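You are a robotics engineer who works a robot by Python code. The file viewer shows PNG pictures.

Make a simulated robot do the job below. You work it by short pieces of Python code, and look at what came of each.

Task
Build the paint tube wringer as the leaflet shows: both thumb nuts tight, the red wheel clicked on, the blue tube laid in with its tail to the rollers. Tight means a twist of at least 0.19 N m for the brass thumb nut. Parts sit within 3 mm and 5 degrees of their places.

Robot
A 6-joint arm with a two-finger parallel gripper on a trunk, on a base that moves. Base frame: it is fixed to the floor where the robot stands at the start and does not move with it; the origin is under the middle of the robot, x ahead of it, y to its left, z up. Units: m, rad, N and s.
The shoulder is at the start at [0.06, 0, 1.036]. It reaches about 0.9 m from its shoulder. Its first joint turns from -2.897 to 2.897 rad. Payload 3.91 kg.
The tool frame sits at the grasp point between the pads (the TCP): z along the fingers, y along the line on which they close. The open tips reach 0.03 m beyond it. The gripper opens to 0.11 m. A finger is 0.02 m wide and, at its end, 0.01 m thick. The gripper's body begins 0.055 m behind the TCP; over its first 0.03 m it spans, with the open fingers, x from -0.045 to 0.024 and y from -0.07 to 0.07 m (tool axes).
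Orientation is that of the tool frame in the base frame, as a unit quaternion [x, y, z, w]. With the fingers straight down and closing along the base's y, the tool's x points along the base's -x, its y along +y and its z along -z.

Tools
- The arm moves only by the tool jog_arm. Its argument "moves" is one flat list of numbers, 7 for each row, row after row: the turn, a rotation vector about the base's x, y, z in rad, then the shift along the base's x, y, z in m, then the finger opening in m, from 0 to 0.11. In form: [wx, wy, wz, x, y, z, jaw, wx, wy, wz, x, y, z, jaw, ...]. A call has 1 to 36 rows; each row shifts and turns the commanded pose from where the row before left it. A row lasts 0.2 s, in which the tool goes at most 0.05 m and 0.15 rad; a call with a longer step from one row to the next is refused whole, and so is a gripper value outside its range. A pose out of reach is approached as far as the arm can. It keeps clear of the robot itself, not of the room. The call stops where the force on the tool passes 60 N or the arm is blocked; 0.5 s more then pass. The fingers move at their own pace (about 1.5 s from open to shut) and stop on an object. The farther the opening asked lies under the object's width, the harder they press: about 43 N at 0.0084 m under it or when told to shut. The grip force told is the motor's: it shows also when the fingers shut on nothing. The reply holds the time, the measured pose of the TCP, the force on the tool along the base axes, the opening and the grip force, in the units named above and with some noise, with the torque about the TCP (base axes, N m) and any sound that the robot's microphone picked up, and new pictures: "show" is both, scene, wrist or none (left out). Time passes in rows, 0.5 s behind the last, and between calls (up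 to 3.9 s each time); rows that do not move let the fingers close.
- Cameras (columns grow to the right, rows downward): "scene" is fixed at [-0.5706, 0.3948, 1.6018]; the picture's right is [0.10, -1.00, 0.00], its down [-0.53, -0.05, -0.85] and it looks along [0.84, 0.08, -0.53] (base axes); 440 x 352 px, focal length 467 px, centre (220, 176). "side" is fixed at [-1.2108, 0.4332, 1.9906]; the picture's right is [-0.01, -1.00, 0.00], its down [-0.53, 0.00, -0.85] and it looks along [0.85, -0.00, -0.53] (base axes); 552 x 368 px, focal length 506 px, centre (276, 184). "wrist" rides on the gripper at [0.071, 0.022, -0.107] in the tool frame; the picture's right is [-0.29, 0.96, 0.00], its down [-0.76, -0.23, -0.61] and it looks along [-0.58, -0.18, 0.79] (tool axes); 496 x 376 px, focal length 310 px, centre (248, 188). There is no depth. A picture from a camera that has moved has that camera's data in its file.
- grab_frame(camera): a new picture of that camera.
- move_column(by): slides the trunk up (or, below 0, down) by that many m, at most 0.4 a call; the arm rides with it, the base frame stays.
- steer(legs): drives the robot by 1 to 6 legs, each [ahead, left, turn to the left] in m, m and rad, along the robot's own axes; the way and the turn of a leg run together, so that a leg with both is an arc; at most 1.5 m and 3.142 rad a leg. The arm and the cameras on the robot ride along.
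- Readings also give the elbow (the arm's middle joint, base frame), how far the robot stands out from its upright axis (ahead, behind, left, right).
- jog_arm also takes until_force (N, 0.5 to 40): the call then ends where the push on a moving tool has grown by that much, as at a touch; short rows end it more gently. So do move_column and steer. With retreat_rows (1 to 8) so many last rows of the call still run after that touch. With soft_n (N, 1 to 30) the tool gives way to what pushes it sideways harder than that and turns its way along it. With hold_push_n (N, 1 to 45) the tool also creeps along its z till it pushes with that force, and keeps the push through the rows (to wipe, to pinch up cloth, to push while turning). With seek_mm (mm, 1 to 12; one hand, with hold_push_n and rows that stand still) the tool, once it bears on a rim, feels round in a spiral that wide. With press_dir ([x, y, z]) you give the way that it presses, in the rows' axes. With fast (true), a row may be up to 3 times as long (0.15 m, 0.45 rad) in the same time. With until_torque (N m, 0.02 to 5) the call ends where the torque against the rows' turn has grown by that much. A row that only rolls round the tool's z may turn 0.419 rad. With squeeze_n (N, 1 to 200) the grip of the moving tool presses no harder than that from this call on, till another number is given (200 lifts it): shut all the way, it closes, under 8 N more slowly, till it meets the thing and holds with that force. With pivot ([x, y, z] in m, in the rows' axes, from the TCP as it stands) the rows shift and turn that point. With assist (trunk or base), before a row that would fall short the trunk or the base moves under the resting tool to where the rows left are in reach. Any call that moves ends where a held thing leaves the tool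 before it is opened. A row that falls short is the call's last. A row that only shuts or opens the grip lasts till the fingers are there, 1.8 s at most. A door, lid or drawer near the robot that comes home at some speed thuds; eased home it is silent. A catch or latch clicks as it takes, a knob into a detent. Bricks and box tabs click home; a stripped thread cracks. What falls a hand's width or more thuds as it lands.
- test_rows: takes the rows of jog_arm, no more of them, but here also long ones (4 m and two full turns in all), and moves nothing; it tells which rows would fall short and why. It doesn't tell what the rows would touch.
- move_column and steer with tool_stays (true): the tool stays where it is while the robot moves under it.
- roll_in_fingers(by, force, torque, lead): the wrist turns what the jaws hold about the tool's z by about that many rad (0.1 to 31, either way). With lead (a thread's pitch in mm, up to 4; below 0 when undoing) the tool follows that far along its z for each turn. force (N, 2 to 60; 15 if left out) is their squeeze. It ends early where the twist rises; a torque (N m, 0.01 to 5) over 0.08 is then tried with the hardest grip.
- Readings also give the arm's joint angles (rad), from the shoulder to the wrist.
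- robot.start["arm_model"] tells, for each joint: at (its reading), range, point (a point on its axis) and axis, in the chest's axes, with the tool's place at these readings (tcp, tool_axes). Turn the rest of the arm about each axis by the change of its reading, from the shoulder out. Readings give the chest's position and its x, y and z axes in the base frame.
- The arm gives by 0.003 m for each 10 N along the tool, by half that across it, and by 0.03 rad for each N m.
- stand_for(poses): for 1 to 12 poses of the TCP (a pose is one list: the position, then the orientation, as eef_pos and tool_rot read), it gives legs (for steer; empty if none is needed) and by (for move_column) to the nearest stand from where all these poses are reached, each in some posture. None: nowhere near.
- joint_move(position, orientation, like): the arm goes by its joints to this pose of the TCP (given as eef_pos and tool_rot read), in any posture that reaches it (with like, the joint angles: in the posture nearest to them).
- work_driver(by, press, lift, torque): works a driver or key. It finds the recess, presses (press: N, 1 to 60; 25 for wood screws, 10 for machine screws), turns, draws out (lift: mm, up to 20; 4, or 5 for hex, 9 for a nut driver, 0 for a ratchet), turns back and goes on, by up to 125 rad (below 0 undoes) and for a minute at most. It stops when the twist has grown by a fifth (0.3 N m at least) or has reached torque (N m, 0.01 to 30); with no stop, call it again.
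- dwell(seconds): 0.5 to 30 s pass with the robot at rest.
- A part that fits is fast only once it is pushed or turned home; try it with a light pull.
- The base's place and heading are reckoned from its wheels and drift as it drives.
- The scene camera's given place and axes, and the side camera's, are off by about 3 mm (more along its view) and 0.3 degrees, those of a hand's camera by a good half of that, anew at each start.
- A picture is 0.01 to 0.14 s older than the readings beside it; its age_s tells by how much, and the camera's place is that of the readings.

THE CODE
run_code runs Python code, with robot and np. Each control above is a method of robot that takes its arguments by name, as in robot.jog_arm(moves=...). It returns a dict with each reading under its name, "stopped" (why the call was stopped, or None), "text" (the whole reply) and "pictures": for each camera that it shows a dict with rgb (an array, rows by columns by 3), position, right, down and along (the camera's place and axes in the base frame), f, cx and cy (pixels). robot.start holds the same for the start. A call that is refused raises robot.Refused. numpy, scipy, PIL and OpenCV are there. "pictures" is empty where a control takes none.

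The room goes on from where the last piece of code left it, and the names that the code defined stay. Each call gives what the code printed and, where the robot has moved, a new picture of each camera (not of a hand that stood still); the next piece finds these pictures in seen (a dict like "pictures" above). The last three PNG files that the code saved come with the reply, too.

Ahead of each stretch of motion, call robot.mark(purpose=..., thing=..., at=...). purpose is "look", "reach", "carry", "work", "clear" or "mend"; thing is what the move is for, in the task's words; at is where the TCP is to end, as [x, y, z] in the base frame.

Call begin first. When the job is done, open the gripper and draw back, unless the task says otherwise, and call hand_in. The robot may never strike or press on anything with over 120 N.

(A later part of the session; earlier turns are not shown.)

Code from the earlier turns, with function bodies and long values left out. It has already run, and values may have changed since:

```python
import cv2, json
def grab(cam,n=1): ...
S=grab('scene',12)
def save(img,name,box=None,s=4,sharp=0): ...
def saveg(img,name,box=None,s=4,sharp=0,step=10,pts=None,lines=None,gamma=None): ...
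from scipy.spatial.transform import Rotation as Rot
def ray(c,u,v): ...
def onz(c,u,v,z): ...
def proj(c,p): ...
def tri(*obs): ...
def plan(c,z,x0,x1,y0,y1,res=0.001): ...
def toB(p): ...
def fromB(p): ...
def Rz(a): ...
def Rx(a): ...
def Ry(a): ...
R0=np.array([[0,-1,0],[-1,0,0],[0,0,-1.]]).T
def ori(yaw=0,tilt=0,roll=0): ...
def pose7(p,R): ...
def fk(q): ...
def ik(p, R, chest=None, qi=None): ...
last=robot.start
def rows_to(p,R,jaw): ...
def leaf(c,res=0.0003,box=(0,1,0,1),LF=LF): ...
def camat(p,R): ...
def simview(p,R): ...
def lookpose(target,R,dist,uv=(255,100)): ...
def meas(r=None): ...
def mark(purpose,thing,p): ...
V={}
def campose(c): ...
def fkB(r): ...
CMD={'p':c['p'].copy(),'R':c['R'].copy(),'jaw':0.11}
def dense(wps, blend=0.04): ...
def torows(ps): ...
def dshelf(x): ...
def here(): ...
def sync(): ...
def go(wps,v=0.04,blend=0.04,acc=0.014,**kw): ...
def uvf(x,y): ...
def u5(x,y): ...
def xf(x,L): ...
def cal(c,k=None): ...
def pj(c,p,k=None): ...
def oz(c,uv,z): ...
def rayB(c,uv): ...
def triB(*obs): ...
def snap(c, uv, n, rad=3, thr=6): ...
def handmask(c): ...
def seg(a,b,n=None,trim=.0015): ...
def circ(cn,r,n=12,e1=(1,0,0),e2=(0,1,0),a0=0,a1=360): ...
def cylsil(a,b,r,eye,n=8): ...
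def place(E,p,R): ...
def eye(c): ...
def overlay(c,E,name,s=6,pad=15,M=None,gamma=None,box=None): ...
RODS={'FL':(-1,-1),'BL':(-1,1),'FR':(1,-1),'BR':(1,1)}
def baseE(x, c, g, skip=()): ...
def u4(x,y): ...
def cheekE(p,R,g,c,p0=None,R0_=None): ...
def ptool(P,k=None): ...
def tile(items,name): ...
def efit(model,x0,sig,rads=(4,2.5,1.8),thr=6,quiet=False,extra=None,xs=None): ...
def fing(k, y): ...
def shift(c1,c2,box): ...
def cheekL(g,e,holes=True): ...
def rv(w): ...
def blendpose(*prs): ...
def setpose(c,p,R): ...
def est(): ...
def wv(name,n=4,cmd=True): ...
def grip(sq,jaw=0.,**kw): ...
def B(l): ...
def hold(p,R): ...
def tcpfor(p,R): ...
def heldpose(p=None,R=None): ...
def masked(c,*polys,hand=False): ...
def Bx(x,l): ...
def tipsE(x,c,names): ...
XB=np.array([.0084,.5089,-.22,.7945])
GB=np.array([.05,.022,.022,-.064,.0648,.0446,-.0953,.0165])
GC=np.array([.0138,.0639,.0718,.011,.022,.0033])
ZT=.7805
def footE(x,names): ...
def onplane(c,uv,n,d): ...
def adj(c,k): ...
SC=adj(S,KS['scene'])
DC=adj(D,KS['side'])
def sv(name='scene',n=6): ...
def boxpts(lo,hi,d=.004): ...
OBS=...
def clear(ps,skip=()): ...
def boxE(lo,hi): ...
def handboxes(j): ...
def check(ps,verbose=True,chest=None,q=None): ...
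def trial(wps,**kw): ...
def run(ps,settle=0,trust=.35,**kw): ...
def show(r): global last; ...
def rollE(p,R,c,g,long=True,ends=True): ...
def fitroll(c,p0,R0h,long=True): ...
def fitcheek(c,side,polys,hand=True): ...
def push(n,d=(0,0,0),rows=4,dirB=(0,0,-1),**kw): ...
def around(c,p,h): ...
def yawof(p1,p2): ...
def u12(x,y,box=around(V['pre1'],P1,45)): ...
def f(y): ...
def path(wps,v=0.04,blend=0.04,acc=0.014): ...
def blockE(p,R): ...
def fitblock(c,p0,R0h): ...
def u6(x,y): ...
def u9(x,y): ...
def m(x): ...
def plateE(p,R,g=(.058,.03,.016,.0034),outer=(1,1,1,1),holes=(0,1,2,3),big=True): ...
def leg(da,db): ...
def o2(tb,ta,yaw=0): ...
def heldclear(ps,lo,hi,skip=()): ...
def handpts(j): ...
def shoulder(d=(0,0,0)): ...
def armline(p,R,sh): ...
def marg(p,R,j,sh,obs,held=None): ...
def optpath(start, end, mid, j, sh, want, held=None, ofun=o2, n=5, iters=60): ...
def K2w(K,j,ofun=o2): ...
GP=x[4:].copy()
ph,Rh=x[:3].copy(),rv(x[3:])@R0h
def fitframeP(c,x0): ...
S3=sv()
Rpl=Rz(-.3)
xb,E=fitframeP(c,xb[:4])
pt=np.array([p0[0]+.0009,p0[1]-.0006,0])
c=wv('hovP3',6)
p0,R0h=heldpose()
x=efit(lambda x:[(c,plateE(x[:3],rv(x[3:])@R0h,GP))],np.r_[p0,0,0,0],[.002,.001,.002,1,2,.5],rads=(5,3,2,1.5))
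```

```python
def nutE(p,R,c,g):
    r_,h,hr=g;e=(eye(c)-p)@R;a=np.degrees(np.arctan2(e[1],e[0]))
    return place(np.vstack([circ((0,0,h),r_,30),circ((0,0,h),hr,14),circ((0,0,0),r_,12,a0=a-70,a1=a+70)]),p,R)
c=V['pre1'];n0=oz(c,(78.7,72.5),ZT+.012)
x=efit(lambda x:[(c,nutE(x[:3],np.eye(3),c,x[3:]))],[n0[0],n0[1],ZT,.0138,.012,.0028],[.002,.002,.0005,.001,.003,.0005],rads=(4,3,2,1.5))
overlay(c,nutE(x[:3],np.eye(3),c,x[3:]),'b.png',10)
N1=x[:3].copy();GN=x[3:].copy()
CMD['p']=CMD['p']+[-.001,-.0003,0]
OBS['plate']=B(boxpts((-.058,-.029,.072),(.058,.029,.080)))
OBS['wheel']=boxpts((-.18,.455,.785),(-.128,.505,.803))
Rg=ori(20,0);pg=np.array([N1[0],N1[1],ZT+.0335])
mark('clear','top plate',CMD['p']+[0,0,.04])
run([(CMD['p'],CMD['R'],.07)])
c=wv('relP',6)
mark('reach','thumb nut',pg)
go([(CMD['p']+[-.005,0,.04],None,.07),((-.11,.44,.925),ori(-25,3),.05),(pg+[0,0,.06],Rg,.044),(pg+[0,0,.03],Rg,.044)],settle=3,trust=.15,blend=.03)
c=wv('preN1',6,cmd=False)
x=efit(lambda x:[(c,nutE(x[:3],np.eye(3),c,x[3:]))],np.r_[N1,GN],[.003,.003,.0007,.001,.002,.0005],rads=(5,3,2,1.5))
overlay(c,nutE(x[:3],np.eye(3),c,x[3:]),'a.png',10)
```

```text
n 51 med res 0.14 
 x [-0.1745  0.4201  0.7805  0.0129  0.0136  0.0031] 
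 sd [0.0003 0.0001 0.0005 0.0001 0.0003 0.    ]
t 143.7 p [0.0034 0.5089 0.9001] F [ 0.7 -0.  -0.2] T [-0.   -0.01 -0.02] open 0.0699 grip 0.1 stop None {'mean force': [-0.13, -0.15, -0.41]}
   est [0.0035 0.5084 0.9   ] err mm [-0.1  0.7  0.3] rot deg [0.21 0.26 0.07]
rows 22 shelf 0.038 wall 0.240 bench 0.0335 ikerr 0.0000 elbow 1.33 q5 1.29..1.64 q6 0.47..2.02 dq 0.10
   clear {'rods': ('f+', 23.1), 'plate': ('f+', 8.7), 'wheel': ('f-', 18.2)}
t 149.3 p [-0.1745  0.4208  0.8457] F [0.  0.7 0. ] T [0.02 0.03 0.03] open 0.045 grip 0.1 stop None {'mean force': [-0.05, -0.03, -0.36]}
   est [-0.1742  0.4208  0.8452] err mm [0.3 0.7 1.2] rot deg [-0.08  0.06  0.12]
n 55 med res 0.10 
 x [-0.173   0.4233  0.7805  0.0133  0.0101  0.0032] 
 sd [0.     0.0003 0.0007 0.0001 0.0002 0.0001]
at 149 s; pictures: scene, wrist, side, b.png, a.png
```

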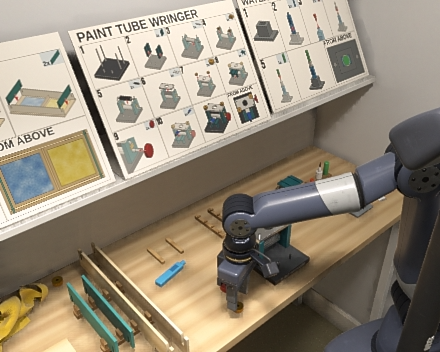

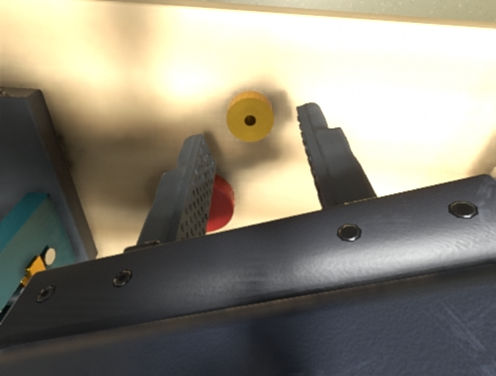

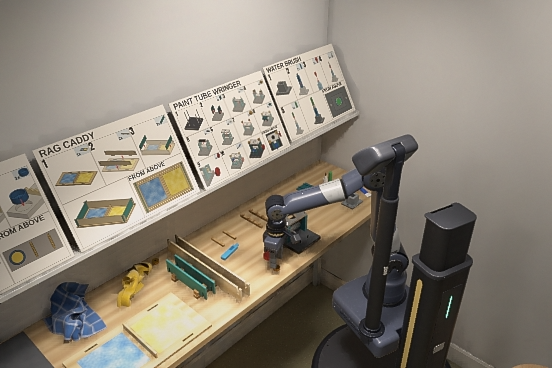

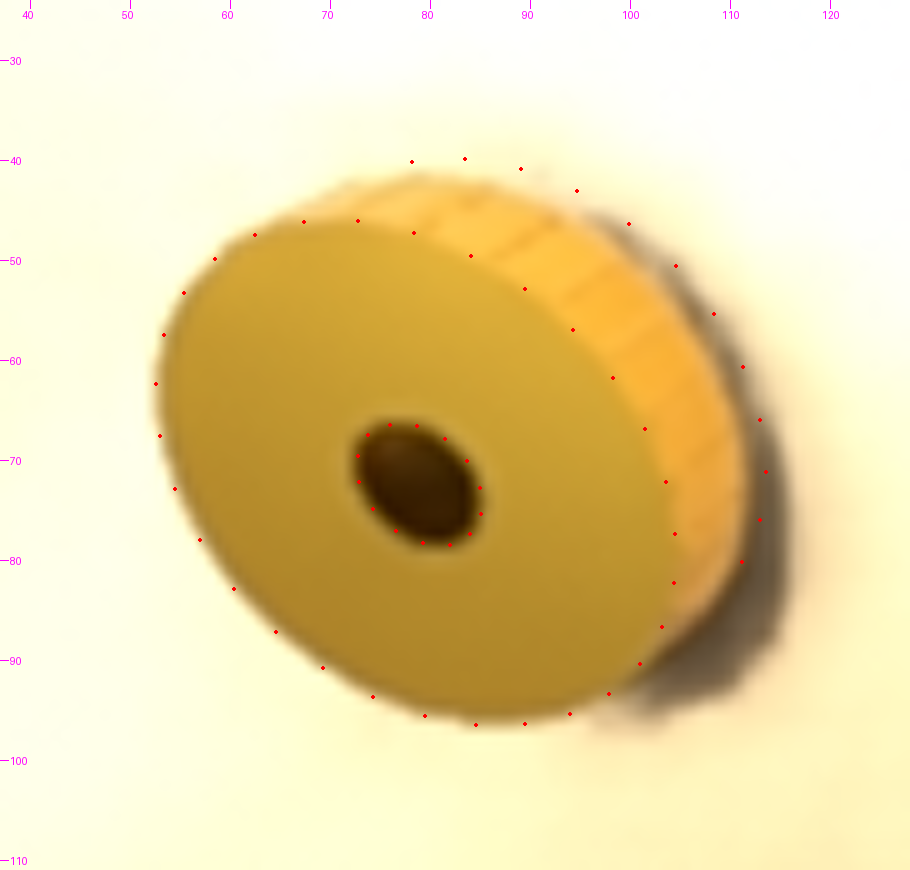

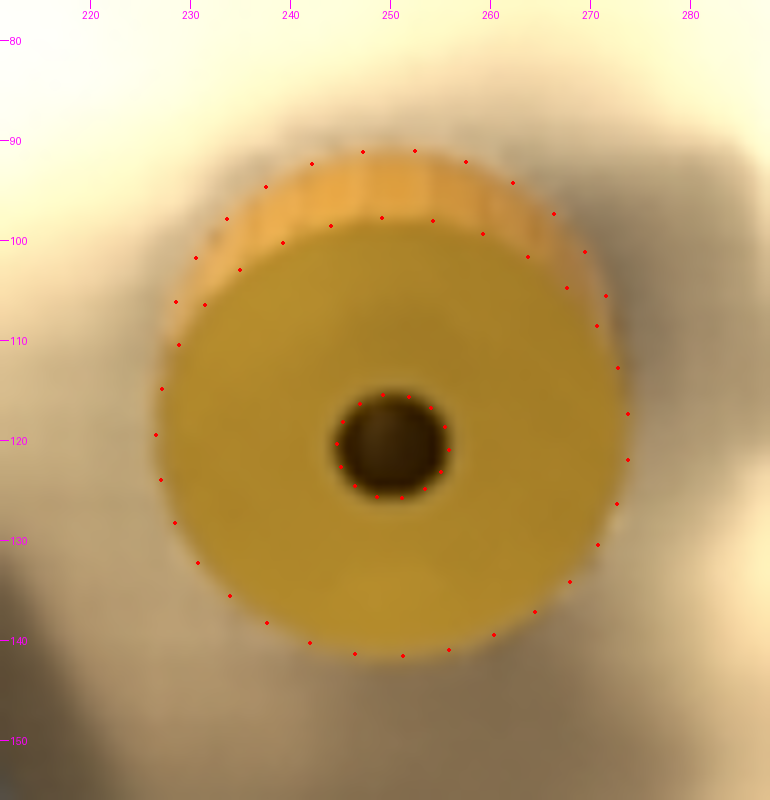

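```python
print(triB((V['pre1'],(78.8,72.4)),(SC,(237.9,305.7))),triB((V['pre1'],(78.8,72.4)),(c,(250.2,120.6))))
for z in(.791,.793,.795,.797):print(z,oz(V['pre1'],(78.8,72.4),z),oz(c,(250.2,120.6),z),oz(SC,(237.9,305.7),z))
cr=V['relP'];p0=np.array([.0108,.5077,.874])
xpl=efit(lambda x:[(cr,plateE(x[:3],Rz(x[3]),GP,holes=(1,)))],np.r_[p0,-.3],[.002,.002,.002,.5],rads=(5,3,2,1.5))
overlay(cr,np.vstack([plateE(xpl[:3],Rz(xpl[3]),GP)]),'a.png',14,box=(140,45,185,100),gamma=1.3)
overlay(cr,np.vstack([plateE(xpl[:3],Rz(xpl[3]),GP)]),'b.png',14,box=(290,175,335,220),gamma=1.)
saveg(S['rgb'],'c.png',(215,270,250,318),20)
```

```text
(array([-0.1747,  0.42  ,  0.7942]), [[0.12, -0.21], [0.05, -0.08]]) (array([-0.1736,  0.4207,  0.7942]), [[0.43, 2.34], [1.56, -1.41]])
0.791 [-0.1727  0.4193  0.791 ] [-0.1729  0.4231  0.791 ] [-0.1729  0.422   0.791 ]
0.793 [-0.1739  0.4198  0.793 ] [-0.1729  0.4222  0.793 ] [-0.1742  0.4207  0.793 ]
0.795 [-0.1751  0.4202  0.795 ] [-0.1728  0.4212  0.795 ] [-0.1754  0.4194  0.795 ]
0.797 [-0.1762  0.4206  0.797 ] [-0.1727  0.4203  0.797 ] [-0.1767  0.4182  0.797 ]
n 84 med res 0.29 
 x [ 0.0101  0.5076  0.8749 -0.297 ] 
 sd [0.0001 0.     0.0001 0.0524]
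at 149 s; pictures: a.png, b.png, c.png
```

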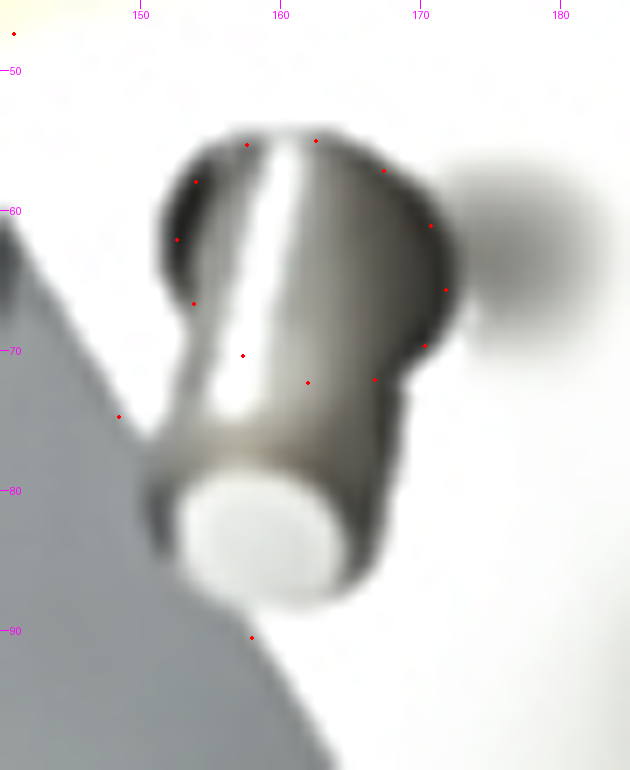

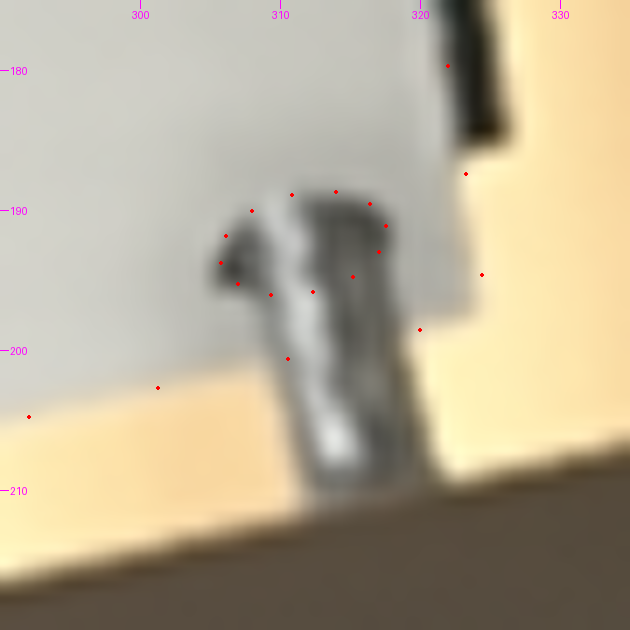

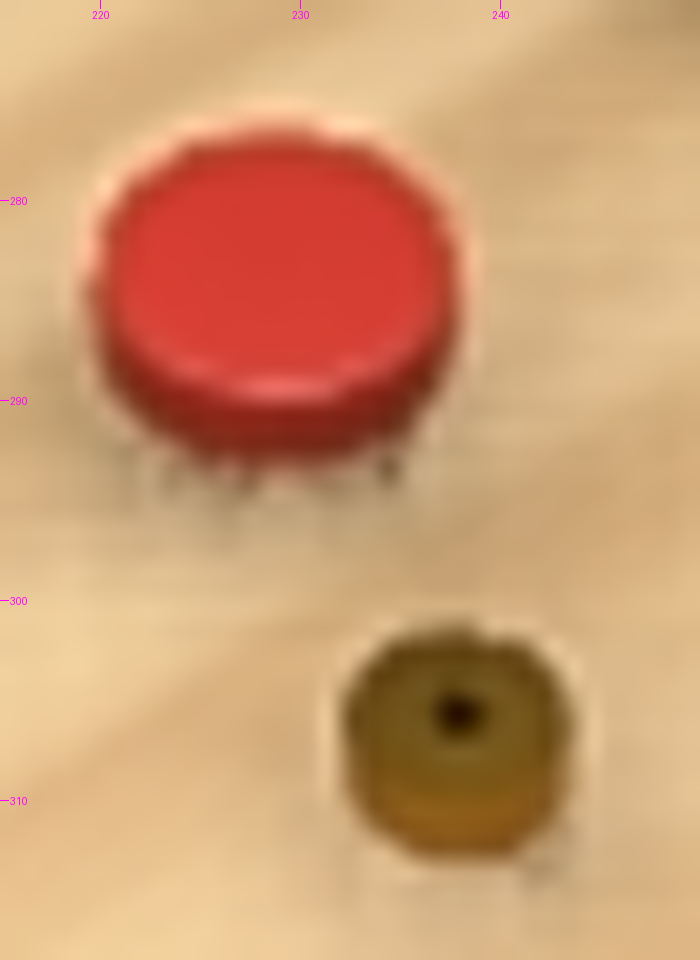

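```python
print('FL tip',oz(cr,(158.6,83.5),.889),oz(cr,(158.6,83.5),.8895))
XB=np.array([.0102,.5078,-.25,.7948])
GN=np.array([.013,.010,.0031]);N1=np.array([-.1729,.4216,.7842])
pg=np.array([N1[0],N1[1]-.0003,.8143])
go([(pg,Rg,.036)],v=.015,acc=.008,settle=1,trust=.2)
c=wv('atN1',4)
x=efit(lambda x:[(c,nutE(x[:3],np.eye(3),c,GN))],N1,[.003,.003,.001],rads=(5,3,2,1.5));e=(x-CMD['p'])@CMD['R'];print('in tool',e*1000)
if np.hypot(*e[:2])>.0008: pg=np.r_[x[:2],pg[2]]
else: pg=CMD['p']
run([(pg,CMD['R'],0.)],squeeze_n=30)
hold(np.r_[CMD['p'][:2],x[2]],np.eye(3))
Rt=ori(90,0);ph=B([.05,.022,.094+.004+.03+.009])
mark('carry','thumb nut',ph-[0,0,.01])
wps=[(CMD['p']+[0,0,.05],ori(25,0),None),((-.06,.45,.955),ori(60,0),None),(ph+[-.005,-.004,.018],Rt,None),(ph,Rt,None)]
ps=trial(wps,v=.03,blend=.03)
```

```text
FL tip [-0.0404  0.4864  0.889 ] [-0.0407  0.4866  0.8895]
rows 4 shelf 0.132 wall 0.325 bench 0.0038 ikerr 0.0000 elbow 1.52 q5 1.20..1.27 q6 0.46..0.46 dq 0.04
   clear {'wheel': ('F-', 13.1)}
t 150.5 p [-0.1719  0.4217  0.8148] F [ 0.1 -0.1 -0.6] T [ 0.01 -0.02  0.01] open 0.035 grip 0.1 stop None {}
   est [-0.1717  0.422   0.815 ] err mm [1.2 0.7 0.7] rot deg [-0.1  -0.07  0.1 ]
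n 56 med res 0.14 
 x [-0.1736  0.4196  0.7846] 
 sd [0.     0.0001 0.0003]
in tool [ 1.4025  1.5155 29.7909]
t 151.4 p [-0.1735  0.4203  0.8152] F [ 0.6 -0.7 -0.9] T [-0.01  0.02 -0.01] open 0.0246 grip 28.3 stop None {}
   est [-0.1735  0.4202  0.8153] err mm [0.  0.6 1. ] rot deg [-0.1  -0.15  0.17]
rows 18 shelf 0.016 wall 0.218 bench 0.0176 ikerr 0.0000 elbow 1.33 q5 1.24..1.59 q6 -1.41..0.44 dq 0.16
   clear {'rods': ('f-', 14.8), 'plate': ('f+', 27.3), 'wheel': ('f-', 17.9)}
at 151 s; pictures: scene, wrist, side
```

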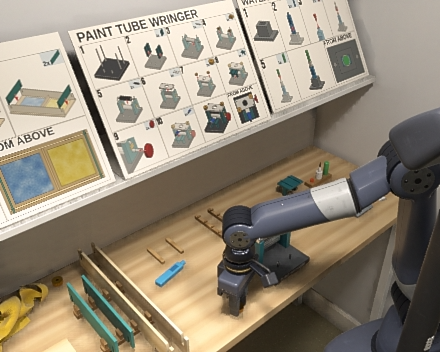

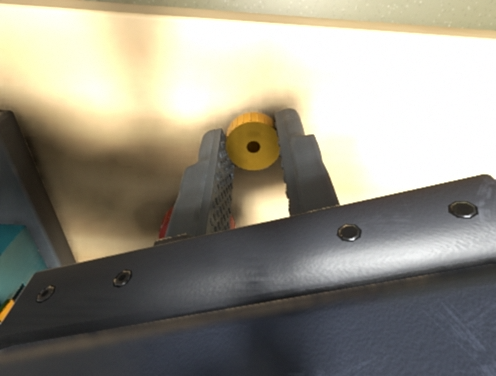

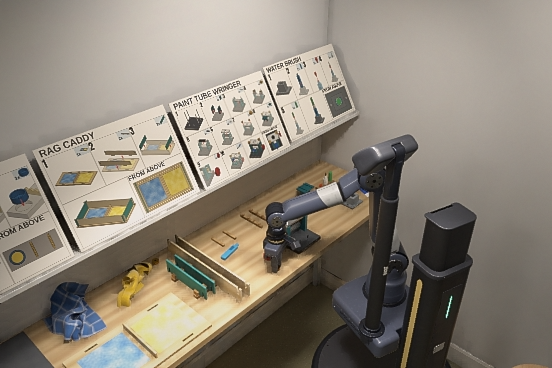

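```python
run(ps,settle=4,trust=.2)
c=wv('hovN1',6);p0,_=heldpose()
xn=efit(lambda x:[(c,nutE(x[:3],np.eye(3),c,GN))],p0,[.003,.003,.0007],rads=(5,3,2,1.5));print('in tool',(xn-CMD['p'])@CMD['R']*1000)
def nutmask(c,xn): 
    return cv2.convexHull(np.round(pj(c,np.vstack([circ(xn+[0,0,z],.0145,20)[:,:3] for z in(0,.01)]))).astype(np.int32))[:,0]
c2=masked(c,nutmask(c,xn),hand=True)
xpl=efit(lambda x:[(c2,plateE(x[:3],Rz(x[3]),GP,holes=()))],[.0101,.5076,.8747,-.3],[.002,.002,.001,.5],rads=(5,3,2,1.5))
overlay(c,np.vstack([plateE(xpl[:3],Rz(xpl[3]),GP),nutE(xn,np.eye(3),c,GN),baseE(XB,c,GB,skip=list(RODS))]),'a.png',5,box=(60,0,320,230))
```

```text
t 155.8 p [0.0594 0.5297 0.9322] F [0.3 0.1 0. ] T [ 0.01 -0.04 -0.01] open 0.0246 grip 28.1 stop None {'mean force': [0.03, 0.01, -0.61]}
   est [0.0598 0.53   0.932 ] err mm [-0.5  0.4  0.2] rot deg [-0.18 -0.09 -0.28]
n 37 med res 0.19 
 x [0.0603 0.5297 0.9016] 
 sd [0.0002 0.0001 0.0004]
in tool [ 0.1236 -0.0768 30.2614]
n 23 med res 0.24 
 x [ 0.0099  0.5072  0.8739 -0.1561] 
 sd [0.0002 0.0001 0.0004 0.1647]
at 156 s; pictures: scene, wrist, side, a.png
```

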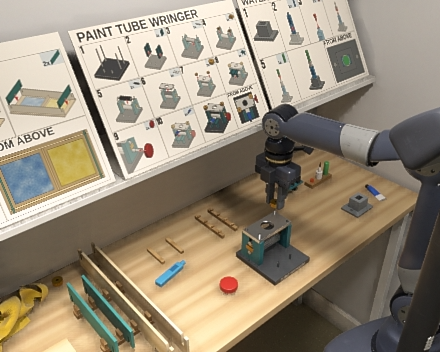

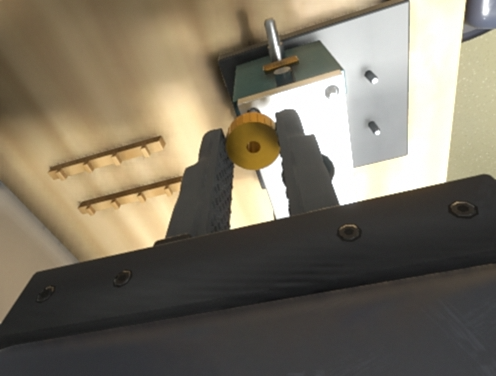

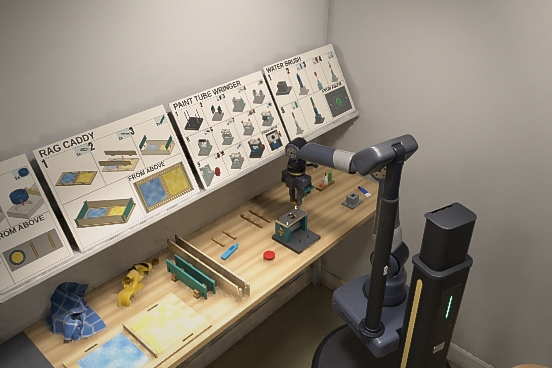

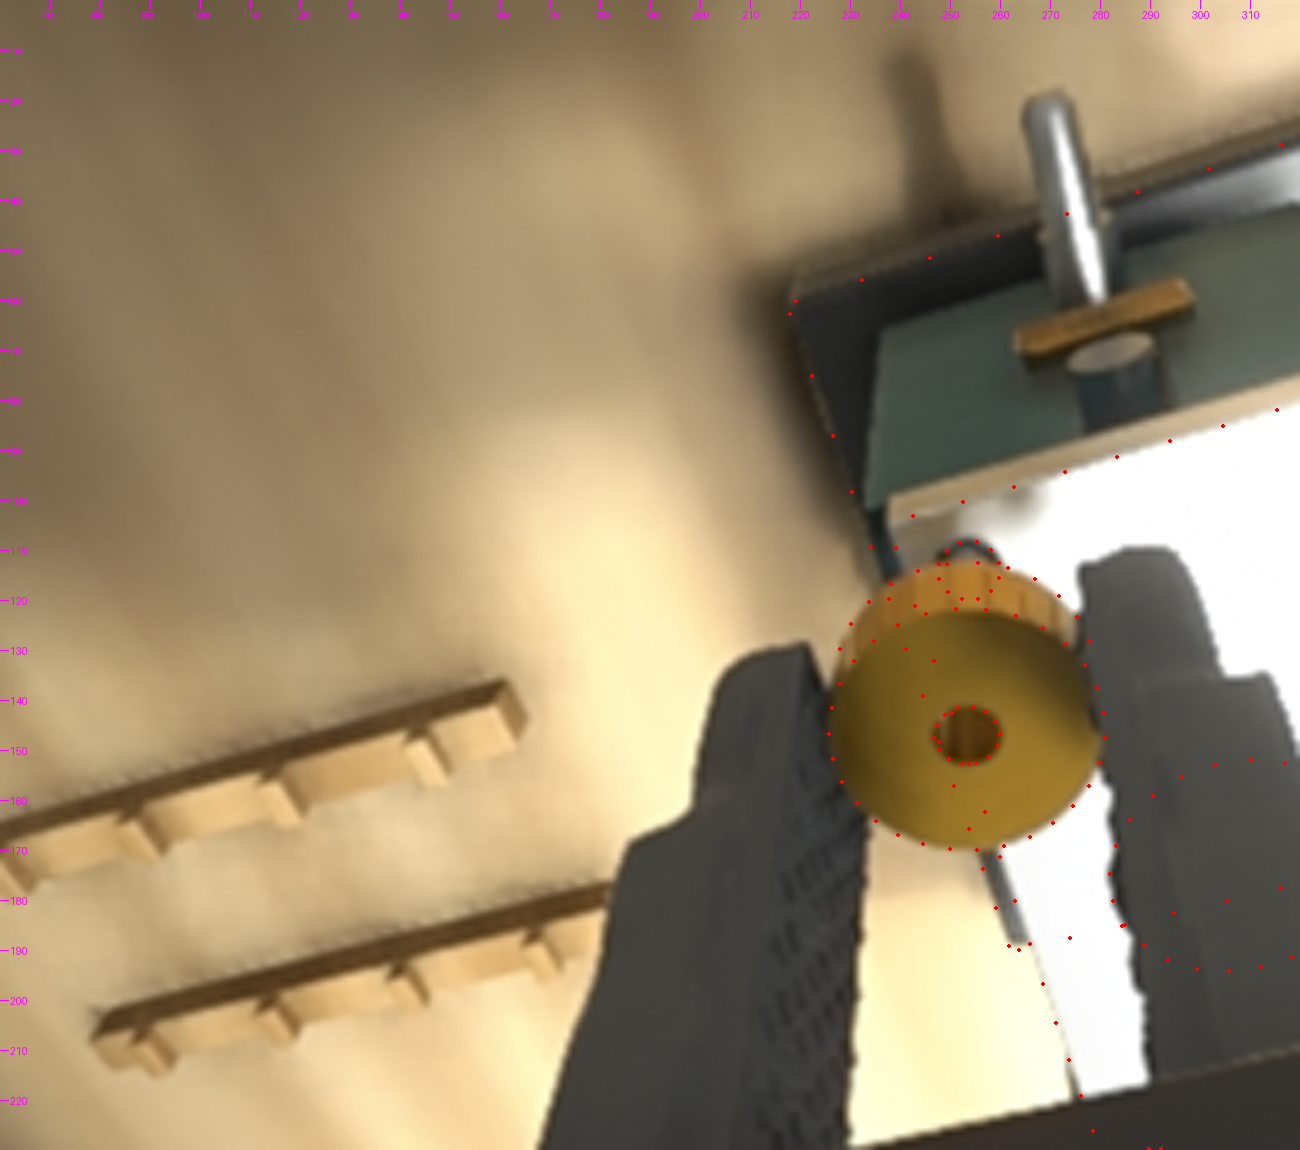

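```python
hold(xn-[0,0,.0038],np.eye(3))
p=CMD['p']+[-.0002,-.0004,0]
r=go([(p+[0,0,-.004],Rt,None),(p+[0,0,-.018],Rt,None)],v=.002,acc=.002,blend=.002,until_force=5)
print(heldpose()[0],last['joint angles'])
c=wv('onN1',6)
c2=masked(c,nutmask(c,heldpose()[0]+[0,0,.0038]),hand=True)
xpl=efit(lambda x:[(c2,plateE(x[:3],Rz(x[3]),GP,holes=()))],[.0101,.5076,.8747,-.3],[.002,.002,.001,.5],rads=(5,3,2,1.5))
```

```text
rows 10 shelf 0.016 wall 0.218 bench 0.1033 ikerr 0.0000 elbow 1.36 q5 1.48..1.53 q6 -1.41..-1.41 dq 0.01
   clear {'cheeks': ('f+', 17.3), 'rods': ('f-', 7.8), 'black': ('f+', 20.7), 'plate': ('f+', 9.3)}
t 158.6 p [0.0596 0.5294 0.9156] F [-1.   0.7 -1.7] T [ 0.04 -0.    0.01] open 0.0246 grip 28.5 stop stopped in row 10: the force on the tool changed by as much as was asked; the commanded pose now lies on the row's line, as far along as the tool got {}
   est [0.0598 0.5296 0.9152] off line mm [-0.2  0.4  0. ]
[0.0601 0.5294 0.8812] [-0.494, 0.251, 0.0, 1.4, 0.002, 1.489, -1.408]
n 18 med res 0.19 
 x [ 0.0097  0.5069  0.8745 -0.1961] 
 sd [0.0002 0.0001 0.0004 0.1983]
at 159 s; pictures: scene, wrist, side
```

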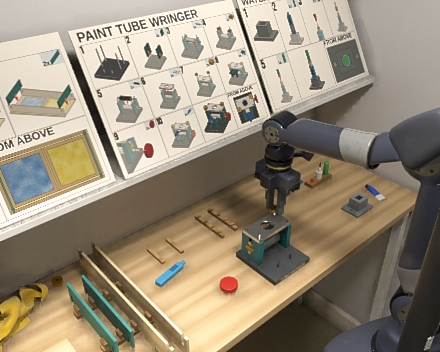

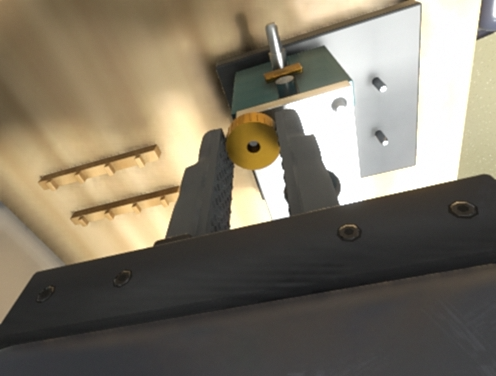

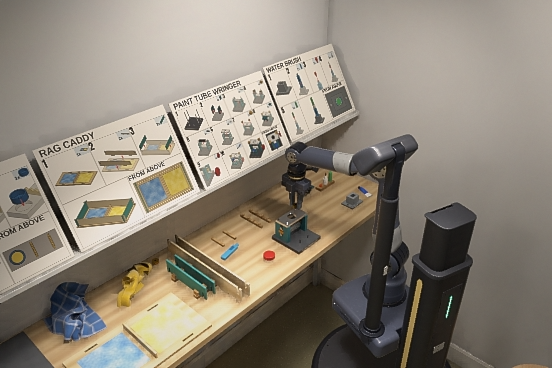

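```python
def twist(ang,step=.35,dz=0,**kw):
    n=int(np.ceil(abs(ang)/step));p=CMD['p'].copy();R=CMD['R']
    return run([(p+[0,0,-dz*k/n],R@Rz(np.degrees(ang)*k/n),CMD['jaw']) for k in range(1,n+1)],**kw)
mark('work','thumb nut',CMD['p']-[0,0,.006])
z0=est()[0][2]
r=twist(4.1,hold_push_n=4,until_torque=.15);print(r['text'],'dz',est()[0][2]-z0)
```

```text
t 161.4 p [0.0591 0.5297 0.9138] F [-1.9 -0.5  2.9] T [ 0.02 -0.02  0.02] open 0.0246 grip 28.3 stop None {}
   est [0.0591 0.5299 0.9139] err mm [-0.9  0.6 -1.3] rot deg [0.02 0.06 0.  ]
clock: 161.4
eef_pos: [0.4051, 0.3464, 0.9138]
tool_rot: [0.755, 0.656, 0.0, -0.001]
force: [-1.7, 0.9, 2.9]
torque: [0.0, -0.03, 0.02]
opening: 0.0246
grip_force: 28.3
joint angles: [-0.494, 0.251, 0.0, 1.401, 0.0, 1.487, 2.686]
elbow: [0.2218, 0.0704, 1.1755]
joints allow a turn about the tool's z of: [0.175, -5.585]
trunk travel left (down, up): [-0.257, 0.333]
robot x, y, heading: [0.1344, -0.0107, 0.483]
stands out: [0.493, 0.296, 0.296, 0.296]
chest position: [0.1326, -0.0088, 0.8177]
chest axes: [[0.8852, 0.4652, -0.0002], [-0.4652, 0.8852, -0.0008], [-0.0002, 0.0008, 1.0]] dz -0.0013082618549292713
at 161 s; pictures: scene, wrist, side
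```

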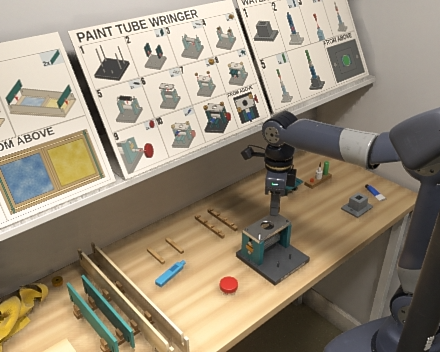

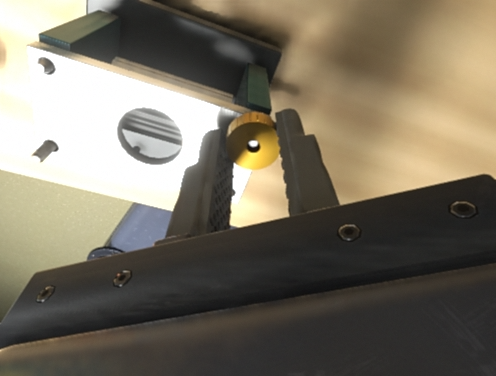

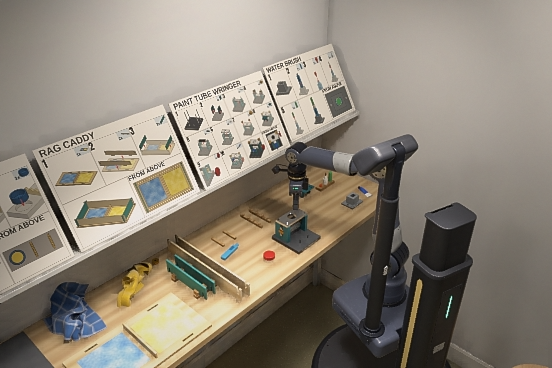

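```python
r=show(robot.roll_in_fingers(by=31,force=15,torque=.3,lead=1.0));print(r['text'])
CMD['p'],CMD['R']=est();CMD['jaw']=r['opening']
c=wv('rolN1',6)
xn=efit(lambda x:[(c,nutE(x[:3],np.eye(3),c,GN))],CMD['p']-[0,0,.0305],[.002,.002,.003],rads=(5,3,2,1.5));print('in tool',(xn-CMD['p'])@CMD['R']*1000)
c2=masked(c,nutmask(c,xn),hand=True)
xpl=efit(lambda x:[(c2,plateE(x[:3],Rz(x[3]),GP,holes=()))],[.0097,.5072,.8745,-.3],[.002,.002,.002,.5],rads=(5,3,2,1.5))
overlay(c,np.vstack([plateE(xpl[:3],Rz(xpl[3]),GP),nutE(xn,np.eye(3),c,GN)]),'a.png',6)
S3=sv();saveg(S3['rgb'],'b.png',(240,195,300,245),18,gamma=.7)
```

```text
t 229.5 p [0.0605 0.5285 0.9113] F [ 0.4  0.1 -0.1] T [ 0.03  0.01 -0.02] open 0.0394 grip 0.1 stop the twist at the wrist rose to the torque asked for {'mean force': [-0.36, 0.15, 0.47], 'fingers rolled': 23.614, 'strokes': 11}
clock: 229.5
eef_pos: [0.4053, 0.3445, 0.9113]
tool_rot: [-0.401, 0.916, -0.006, -0.006]
force: [0.3, -0.2, -0.1]
mean force: [-0.16, 0.36, 0.47]
torque: [0.03, -0.01, -0.02]
opening: 0.0394
grip_force: 0.1
joint angles: [-0.494, 0.262, 0.0, 1.4, -0.002, 1.494, 0.15]
elbow: [0.2223, 0.0717, 1.1762]
trunk travel left (down, up): [-0.257, 0.333]
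robot x, y, heading: [0.1344, -0.0107, 0.483]
stands out: [0.463, 0.296, 0.296, 0.296]
chest position: [0.1327, -0.0087, 0.8177]
chest axes: [[0.8852, 0.4652, -0.0004], [-0.4652, 0.8852, -0.0008], [0.0, 0.0009, 1.0]]
fingers rolled: 23.614
strokes: 11
stopped: the twist at the wrist rose to the torque asked for
n 53 med res 0.15 
 x [0.0603 0.5293 0.8811] 
 sd [0.0001 0.0001 0.0003]
in tool [-0.72    0.2832 29.9049]
n 50 med res 0.32 
 x [ 0.0102  0.5074  0.8755 -0.1542] 
 sd [0.0001 0.0001 0.0001 0.0605]
at 230 s; pictures: scene, wrist, side, a.png, b.png
```

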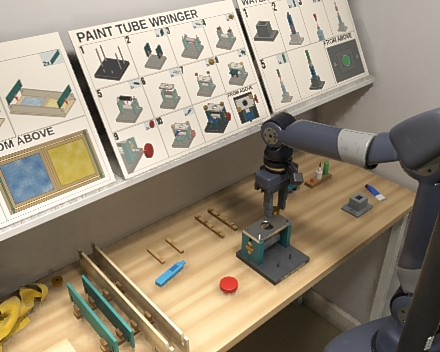

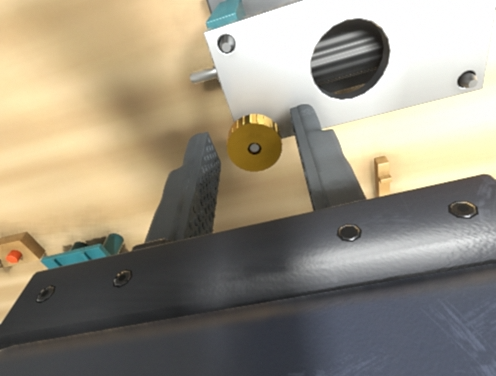

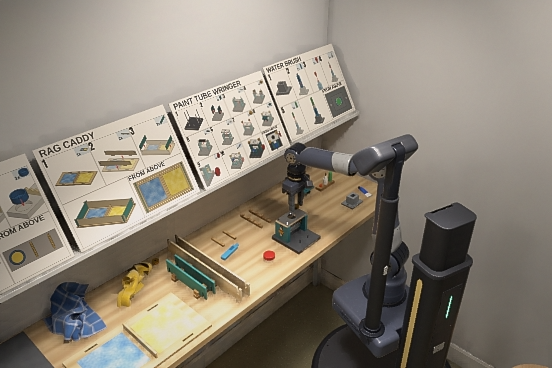

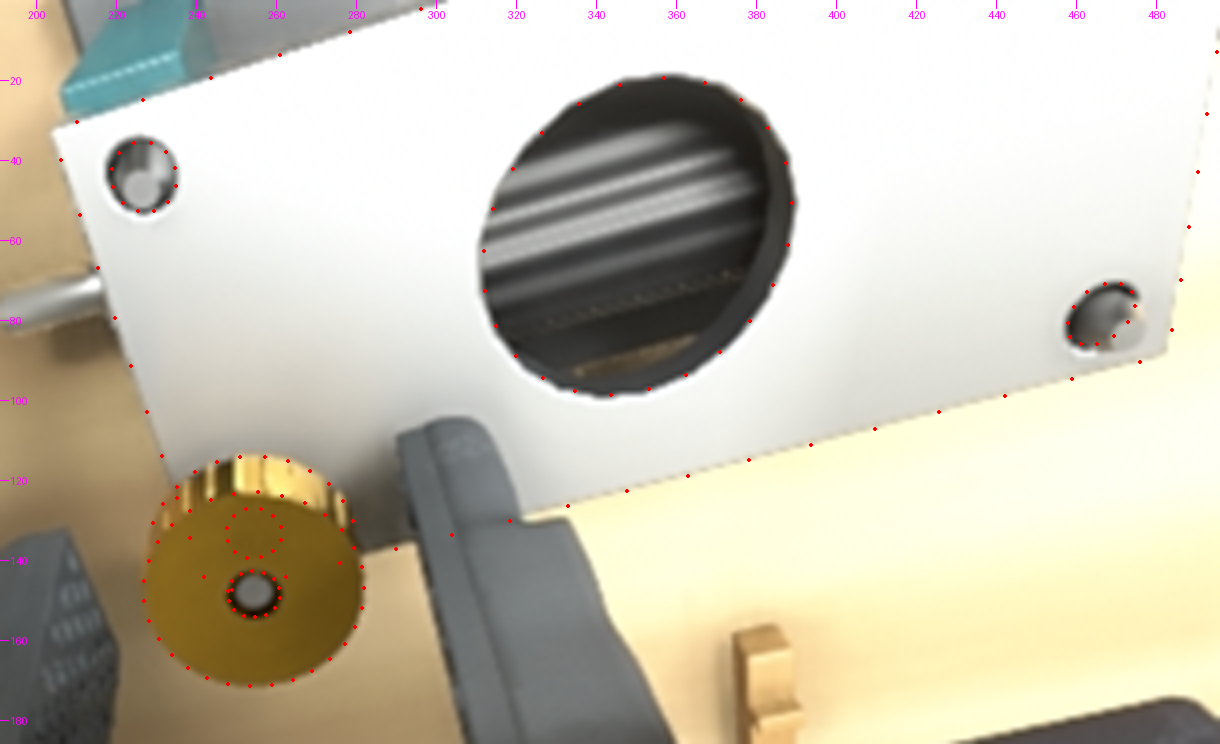

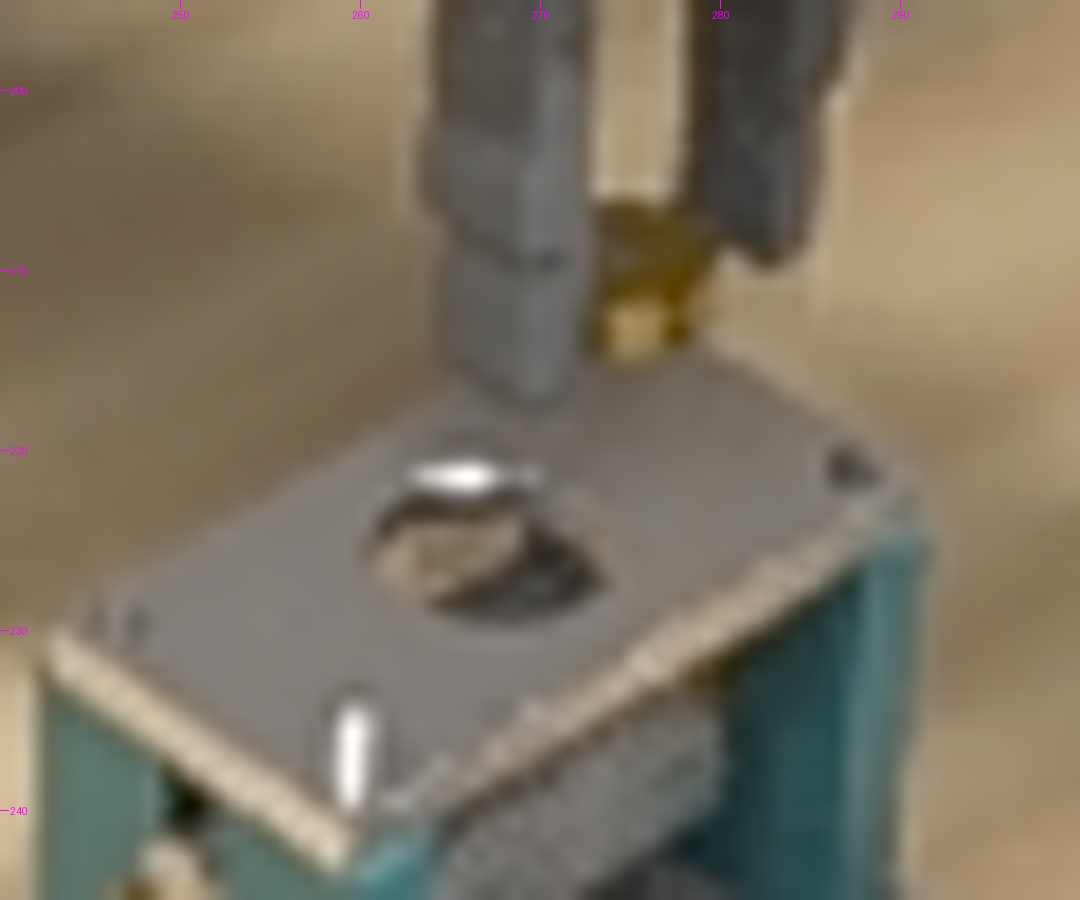

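```python
N2=oz(SC,(57.2,279.8),.794);print('nut2',N2,oz(DC,(155.3,260),.794))
print('wall',[oz(SC,uv,ZT) for uv in((10,291.5),(40,277.5),(70,263.5))])
for n,o in {'ply1 far':((92.5,243),(176,235.5)),'ply1 near':((186.5,338),(248.5,284)),'ply2 far':((79,249),(169,240)),'teal1 far':((82.7,275.5),(175,255)),'teal2 far':((68,283.3),(167,259.7)),'teal1 near':((131,331),(214,284))}.items():
    print(n,[oz(SC,o[0],z) for z in(.835,.85,.865)],triB((SC,o[0]),(DC,o[1]))[0])
print('rag',[oz(SC,uv,z) for uv in((48,290),(40,284),(42,301),(30,320)) for z in(.785,.81)])
print([pj(DC,np.array(p)) for p in((-.55,.1,.45),(-.55,.1,.7),(-.3,.38,0),(-.3,.38,.3),(-.5,.3,.3))])
D3=sv('side');saveg(D3['rgb'],'a.png',(60,220,400,368),4,gamma=.6,step=20)
saveg(D3['rgb'],'b.png',(110,225,230,310),11,gamma=.7)
```

```text
nut2 [-0.4426  0.7689  0.794 ] [-0.4434  0.7691  0.794 ]
wall [array([-0.5393,  0.8221,  0.7805]), array([-0.4665,  0.8191,  0.7805]), array([-0.3885,  0.8159,  0.7805])]
ply1 far [array([-0.3319,  0.7864,  0.835 ]), array([-0.3389,  0.769 ,  0.85  ]), array([-0.3459,  0.7517,  0.865 ])] [-0.3326  0.7843  0.8356]
ply1 near [array([-0.3348,  0.4013,  0.835 ]), array([-0.3418,  0.3915,  0.85  ]), array([-0.3488,  0.3817,  0.865 ])] [-0.3345  0.3995  0.8351]
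ply2 far [array([-0.3679,  0.7883,  0.835 ]), array([-0.3743,  0.7709,  0.85  ]), array([-0.3806,  0.7536,  0.865 ])] [-0.3737  0.7715  0.8465]
teal1 far [array([-0.4052,  0.6984,  0.835 ]), array([-0.4108,  0.6828,  0.85  ]), array([-0.4164,  0.6672,  0.865 ])] [-0.406   0.6956  0.8365]
teal2 far [array([-0.4419,  0.6981,  0.835 ]), array([-0.4468,  0.6825,  0.85  ]), array([-0.4516,  0.6669,  0.865 ])] [-0.4442  0.6901  0.8418]
teal1 near [array([-0.4079,  0.4897,  0.835 ]), array([-0.4134,  0.4782,  0.85  ]), array([-0.419 ,  0.4666,  0.865 ])] [-0.4044  0.4934  0.8258]
rag [array([-0.471 ,  0.7615,  0.785 ]), array([-0.4778,  0.7352,  0.81  ]), array([-0.4769,  0.793 ,  0.785 ]), array([-0.4835,  0.7657,  0.81  ]), array([-0.4962,  0.7381,  0.785 ]), array([-0.5022,  0.7124,  0.81  ]), array([-0.5395,  0.7027,  0.785 ]), array([-0.5441,  0.6781,  0.81  ])]
[array([270.8814, 457.7992]), array([270.0729, 407.9603]), array([263.7608, 430.4331]), array([262.4779, 384.5411]), array([239.6108, 433.7832])]
at 230 s; pictures: a.png, b.png
```

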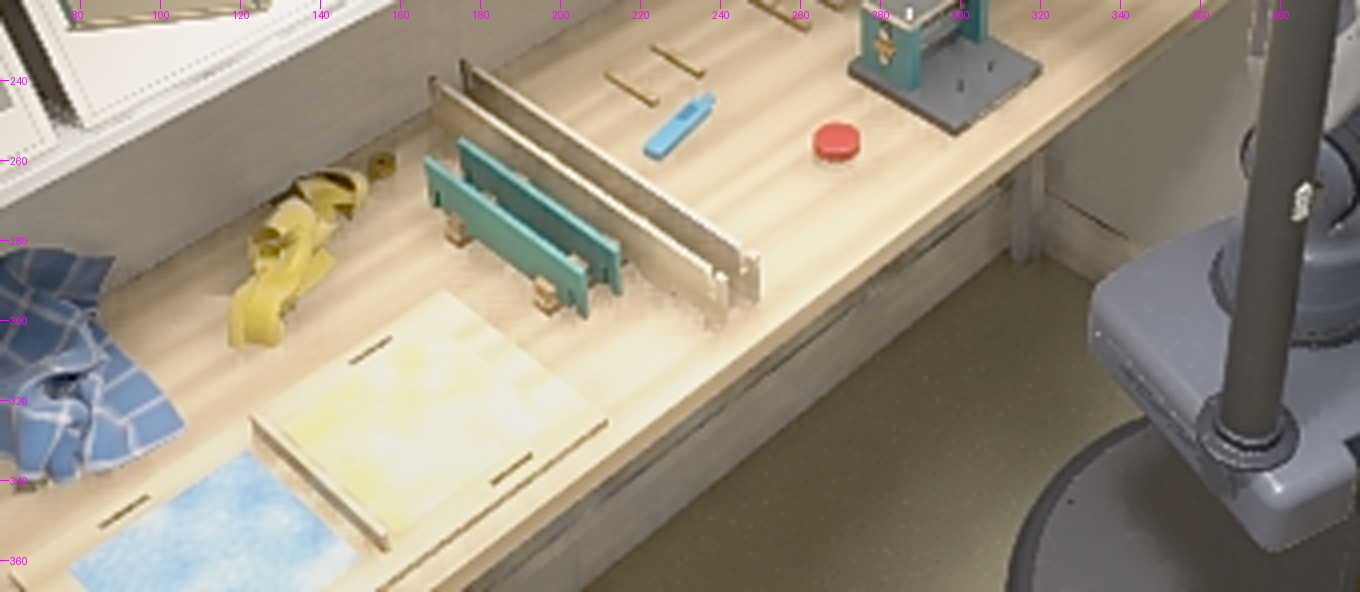

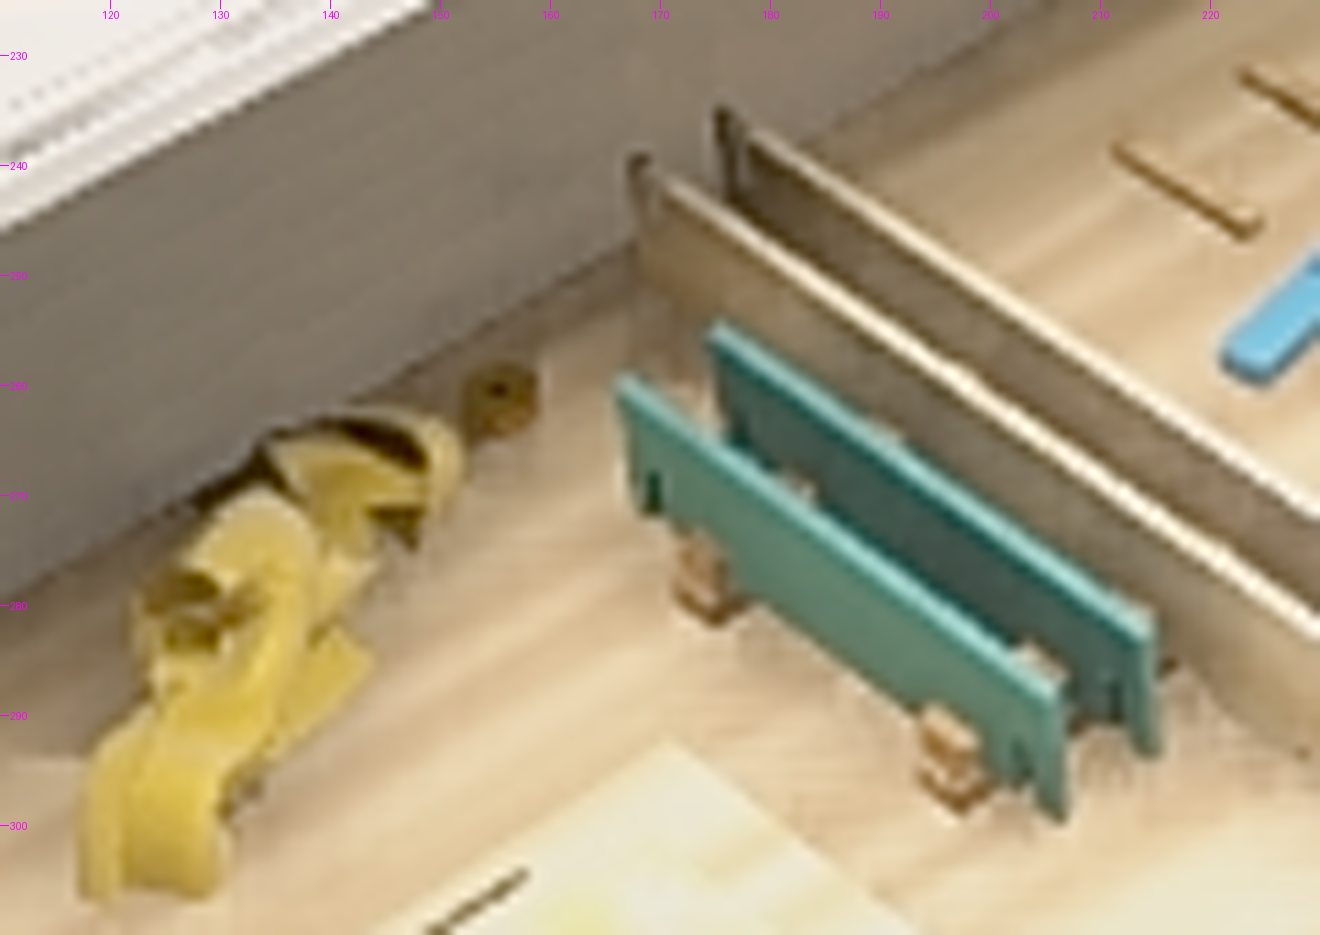

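```python
OBS['nut1']=boxpts((.047,.516,.876),(.074,.543,.892))
OBS['boards']=np.vstack([boxpts((-.342,.39,.80),(-.328,.79,.845),.005),boxpts((-.378,.39,.80),(-.364,.79,.845),.005),boxpts((-.412,.48,.80),(-.40,.70,.843),.005),boxpts((-.45,.48,.80),(-.437,.70,.843),.005)])
obs=np.repeat(np.vstack(list(OBS.values())),2,axis=0)
def o3(tb,ta,yaw): return Rz(yaw)@Rx(tb)@Ry(-ta)@R0
sh=shoulder([-.215,0,0])
Rg=o3(19,0,8);tip=np.r_[N2[:2],ZT+.0065];pg=tip-.03*Rg[:,2];print(marg(pg,Rg,.034,sh,obs))
pre=np.r_[pg+[.002,-.012,.024],27,0,8];print(marg(pre[:3],o3(*pre[3:]),.034,sh,obs))
st=np.r_[CMD['p']+[-.215,-.02,.03],10,0,0]
Kn=optpath(st,pre,[(-.27,.56,.92,30,0,10),(-.36,.65,.89,45,0,10),(-.43,.73,.872,42,0,8)],.034,sh,[.024,.015,.016,.01,.02],ofun=o3,iters=25,n=7)
```

```text
[0.0398 0.0168 0.0139 0.0032 0.0137]
[0.0263 0.0357 0.0254 0.0276 0.0434]
[[-0.1546  0.509   0.941  10.      0.      0.    ]
 [-0.2612  0.5774  0.9225 26.5     0.6608  5.7121]
 [-0.3627  0.6533  0.9081 40.1364  1.9041  8.5368]
 [-0.4371  0.7187  0.8735 46.6622  3.8942  8.2172]
 [-0.4392  0.7472  0.8394 27.      0.      8.    ]] 
 min [0.0235 0.0388 0.0157 0.0325 0.0536]
at 230 s; pictures: none, as the robot has not moved
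```

```python
mark('clear','thumb nut',CMD['p']+[0,-.02,.04])
go([(CMD['p']+[0,0,.022],None,None),(CMD['p']+[0,-.02,.04],o3(10,0,0),.036)],blend=.015)
mark('reach','second thumb nut',pg)
r=show(robot.steer(legs=leg(-.215,0)));print(r['robot x, y, heading'],toB(r['chest position']),shoulder())
CMD['p'],CMD['R']=est()
c=wv('step2',6)
overlay(c,np.vstack([plateE(np.array([.0102,.5074,.875]),Rz(-.2),GP),boxE((-.342,.39,.80),(-.328,.79,.845)),boxE((-.378,.39,.80),(-.364,.79,.845)),baseE(XB,c,GB,skip=list(RODS))]),'a.png',3,box=(0,0,496,300))
wps=K2w(Kn,.035,o3);ps=trial(wps,v=.028,blend=.02,acc=.01)
```

```text
rows 6 shelf 0.014 wall 0.234 bench 0.1140 ikerr 0.0000 elbow 1.37 q5 1.40..1.53 q6 0.15..0.19 dq 0.05
   clear {'rods': ('f+', 15.5), 'plate': ('f+', 20.0), 'nut1': ('f+', 6.7)}
t 231.0 p [0.0594 0.5093 0.95  ] F [ 0.1 -0.3 -0.1] T [ 0.01 -0.   -0.01] open 0.0363 grip 0.1 stop None {}
   est [0.0594 0.5092 0.9503] err mm [-1.   0.2 -0.7] rot deg [0.07 0.02 0.23]
t 232.9 p [-0.1536  0.5088  0.9494] F [-0.4 -0.5 -0.1] T [-0.01  0.02  0.01] open 0.0363 grip 0.0 stop None {}
[-0.0232, 0.1341, 0.481] [-0.1114  0.0834  0.8161] [-0.0916  0.1395  0.8163]
rows 21 shelf 0.024 wall 0.037 bench 0.0276 ikerr 0.0000 elbow 0.62 q5 0.78..1.37 q6 0.20..0.86 dq 0.12
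   clear {'boards': ('f-', 14.6)}
at 233 s; pictures: scene, wrist, side, a.png
```

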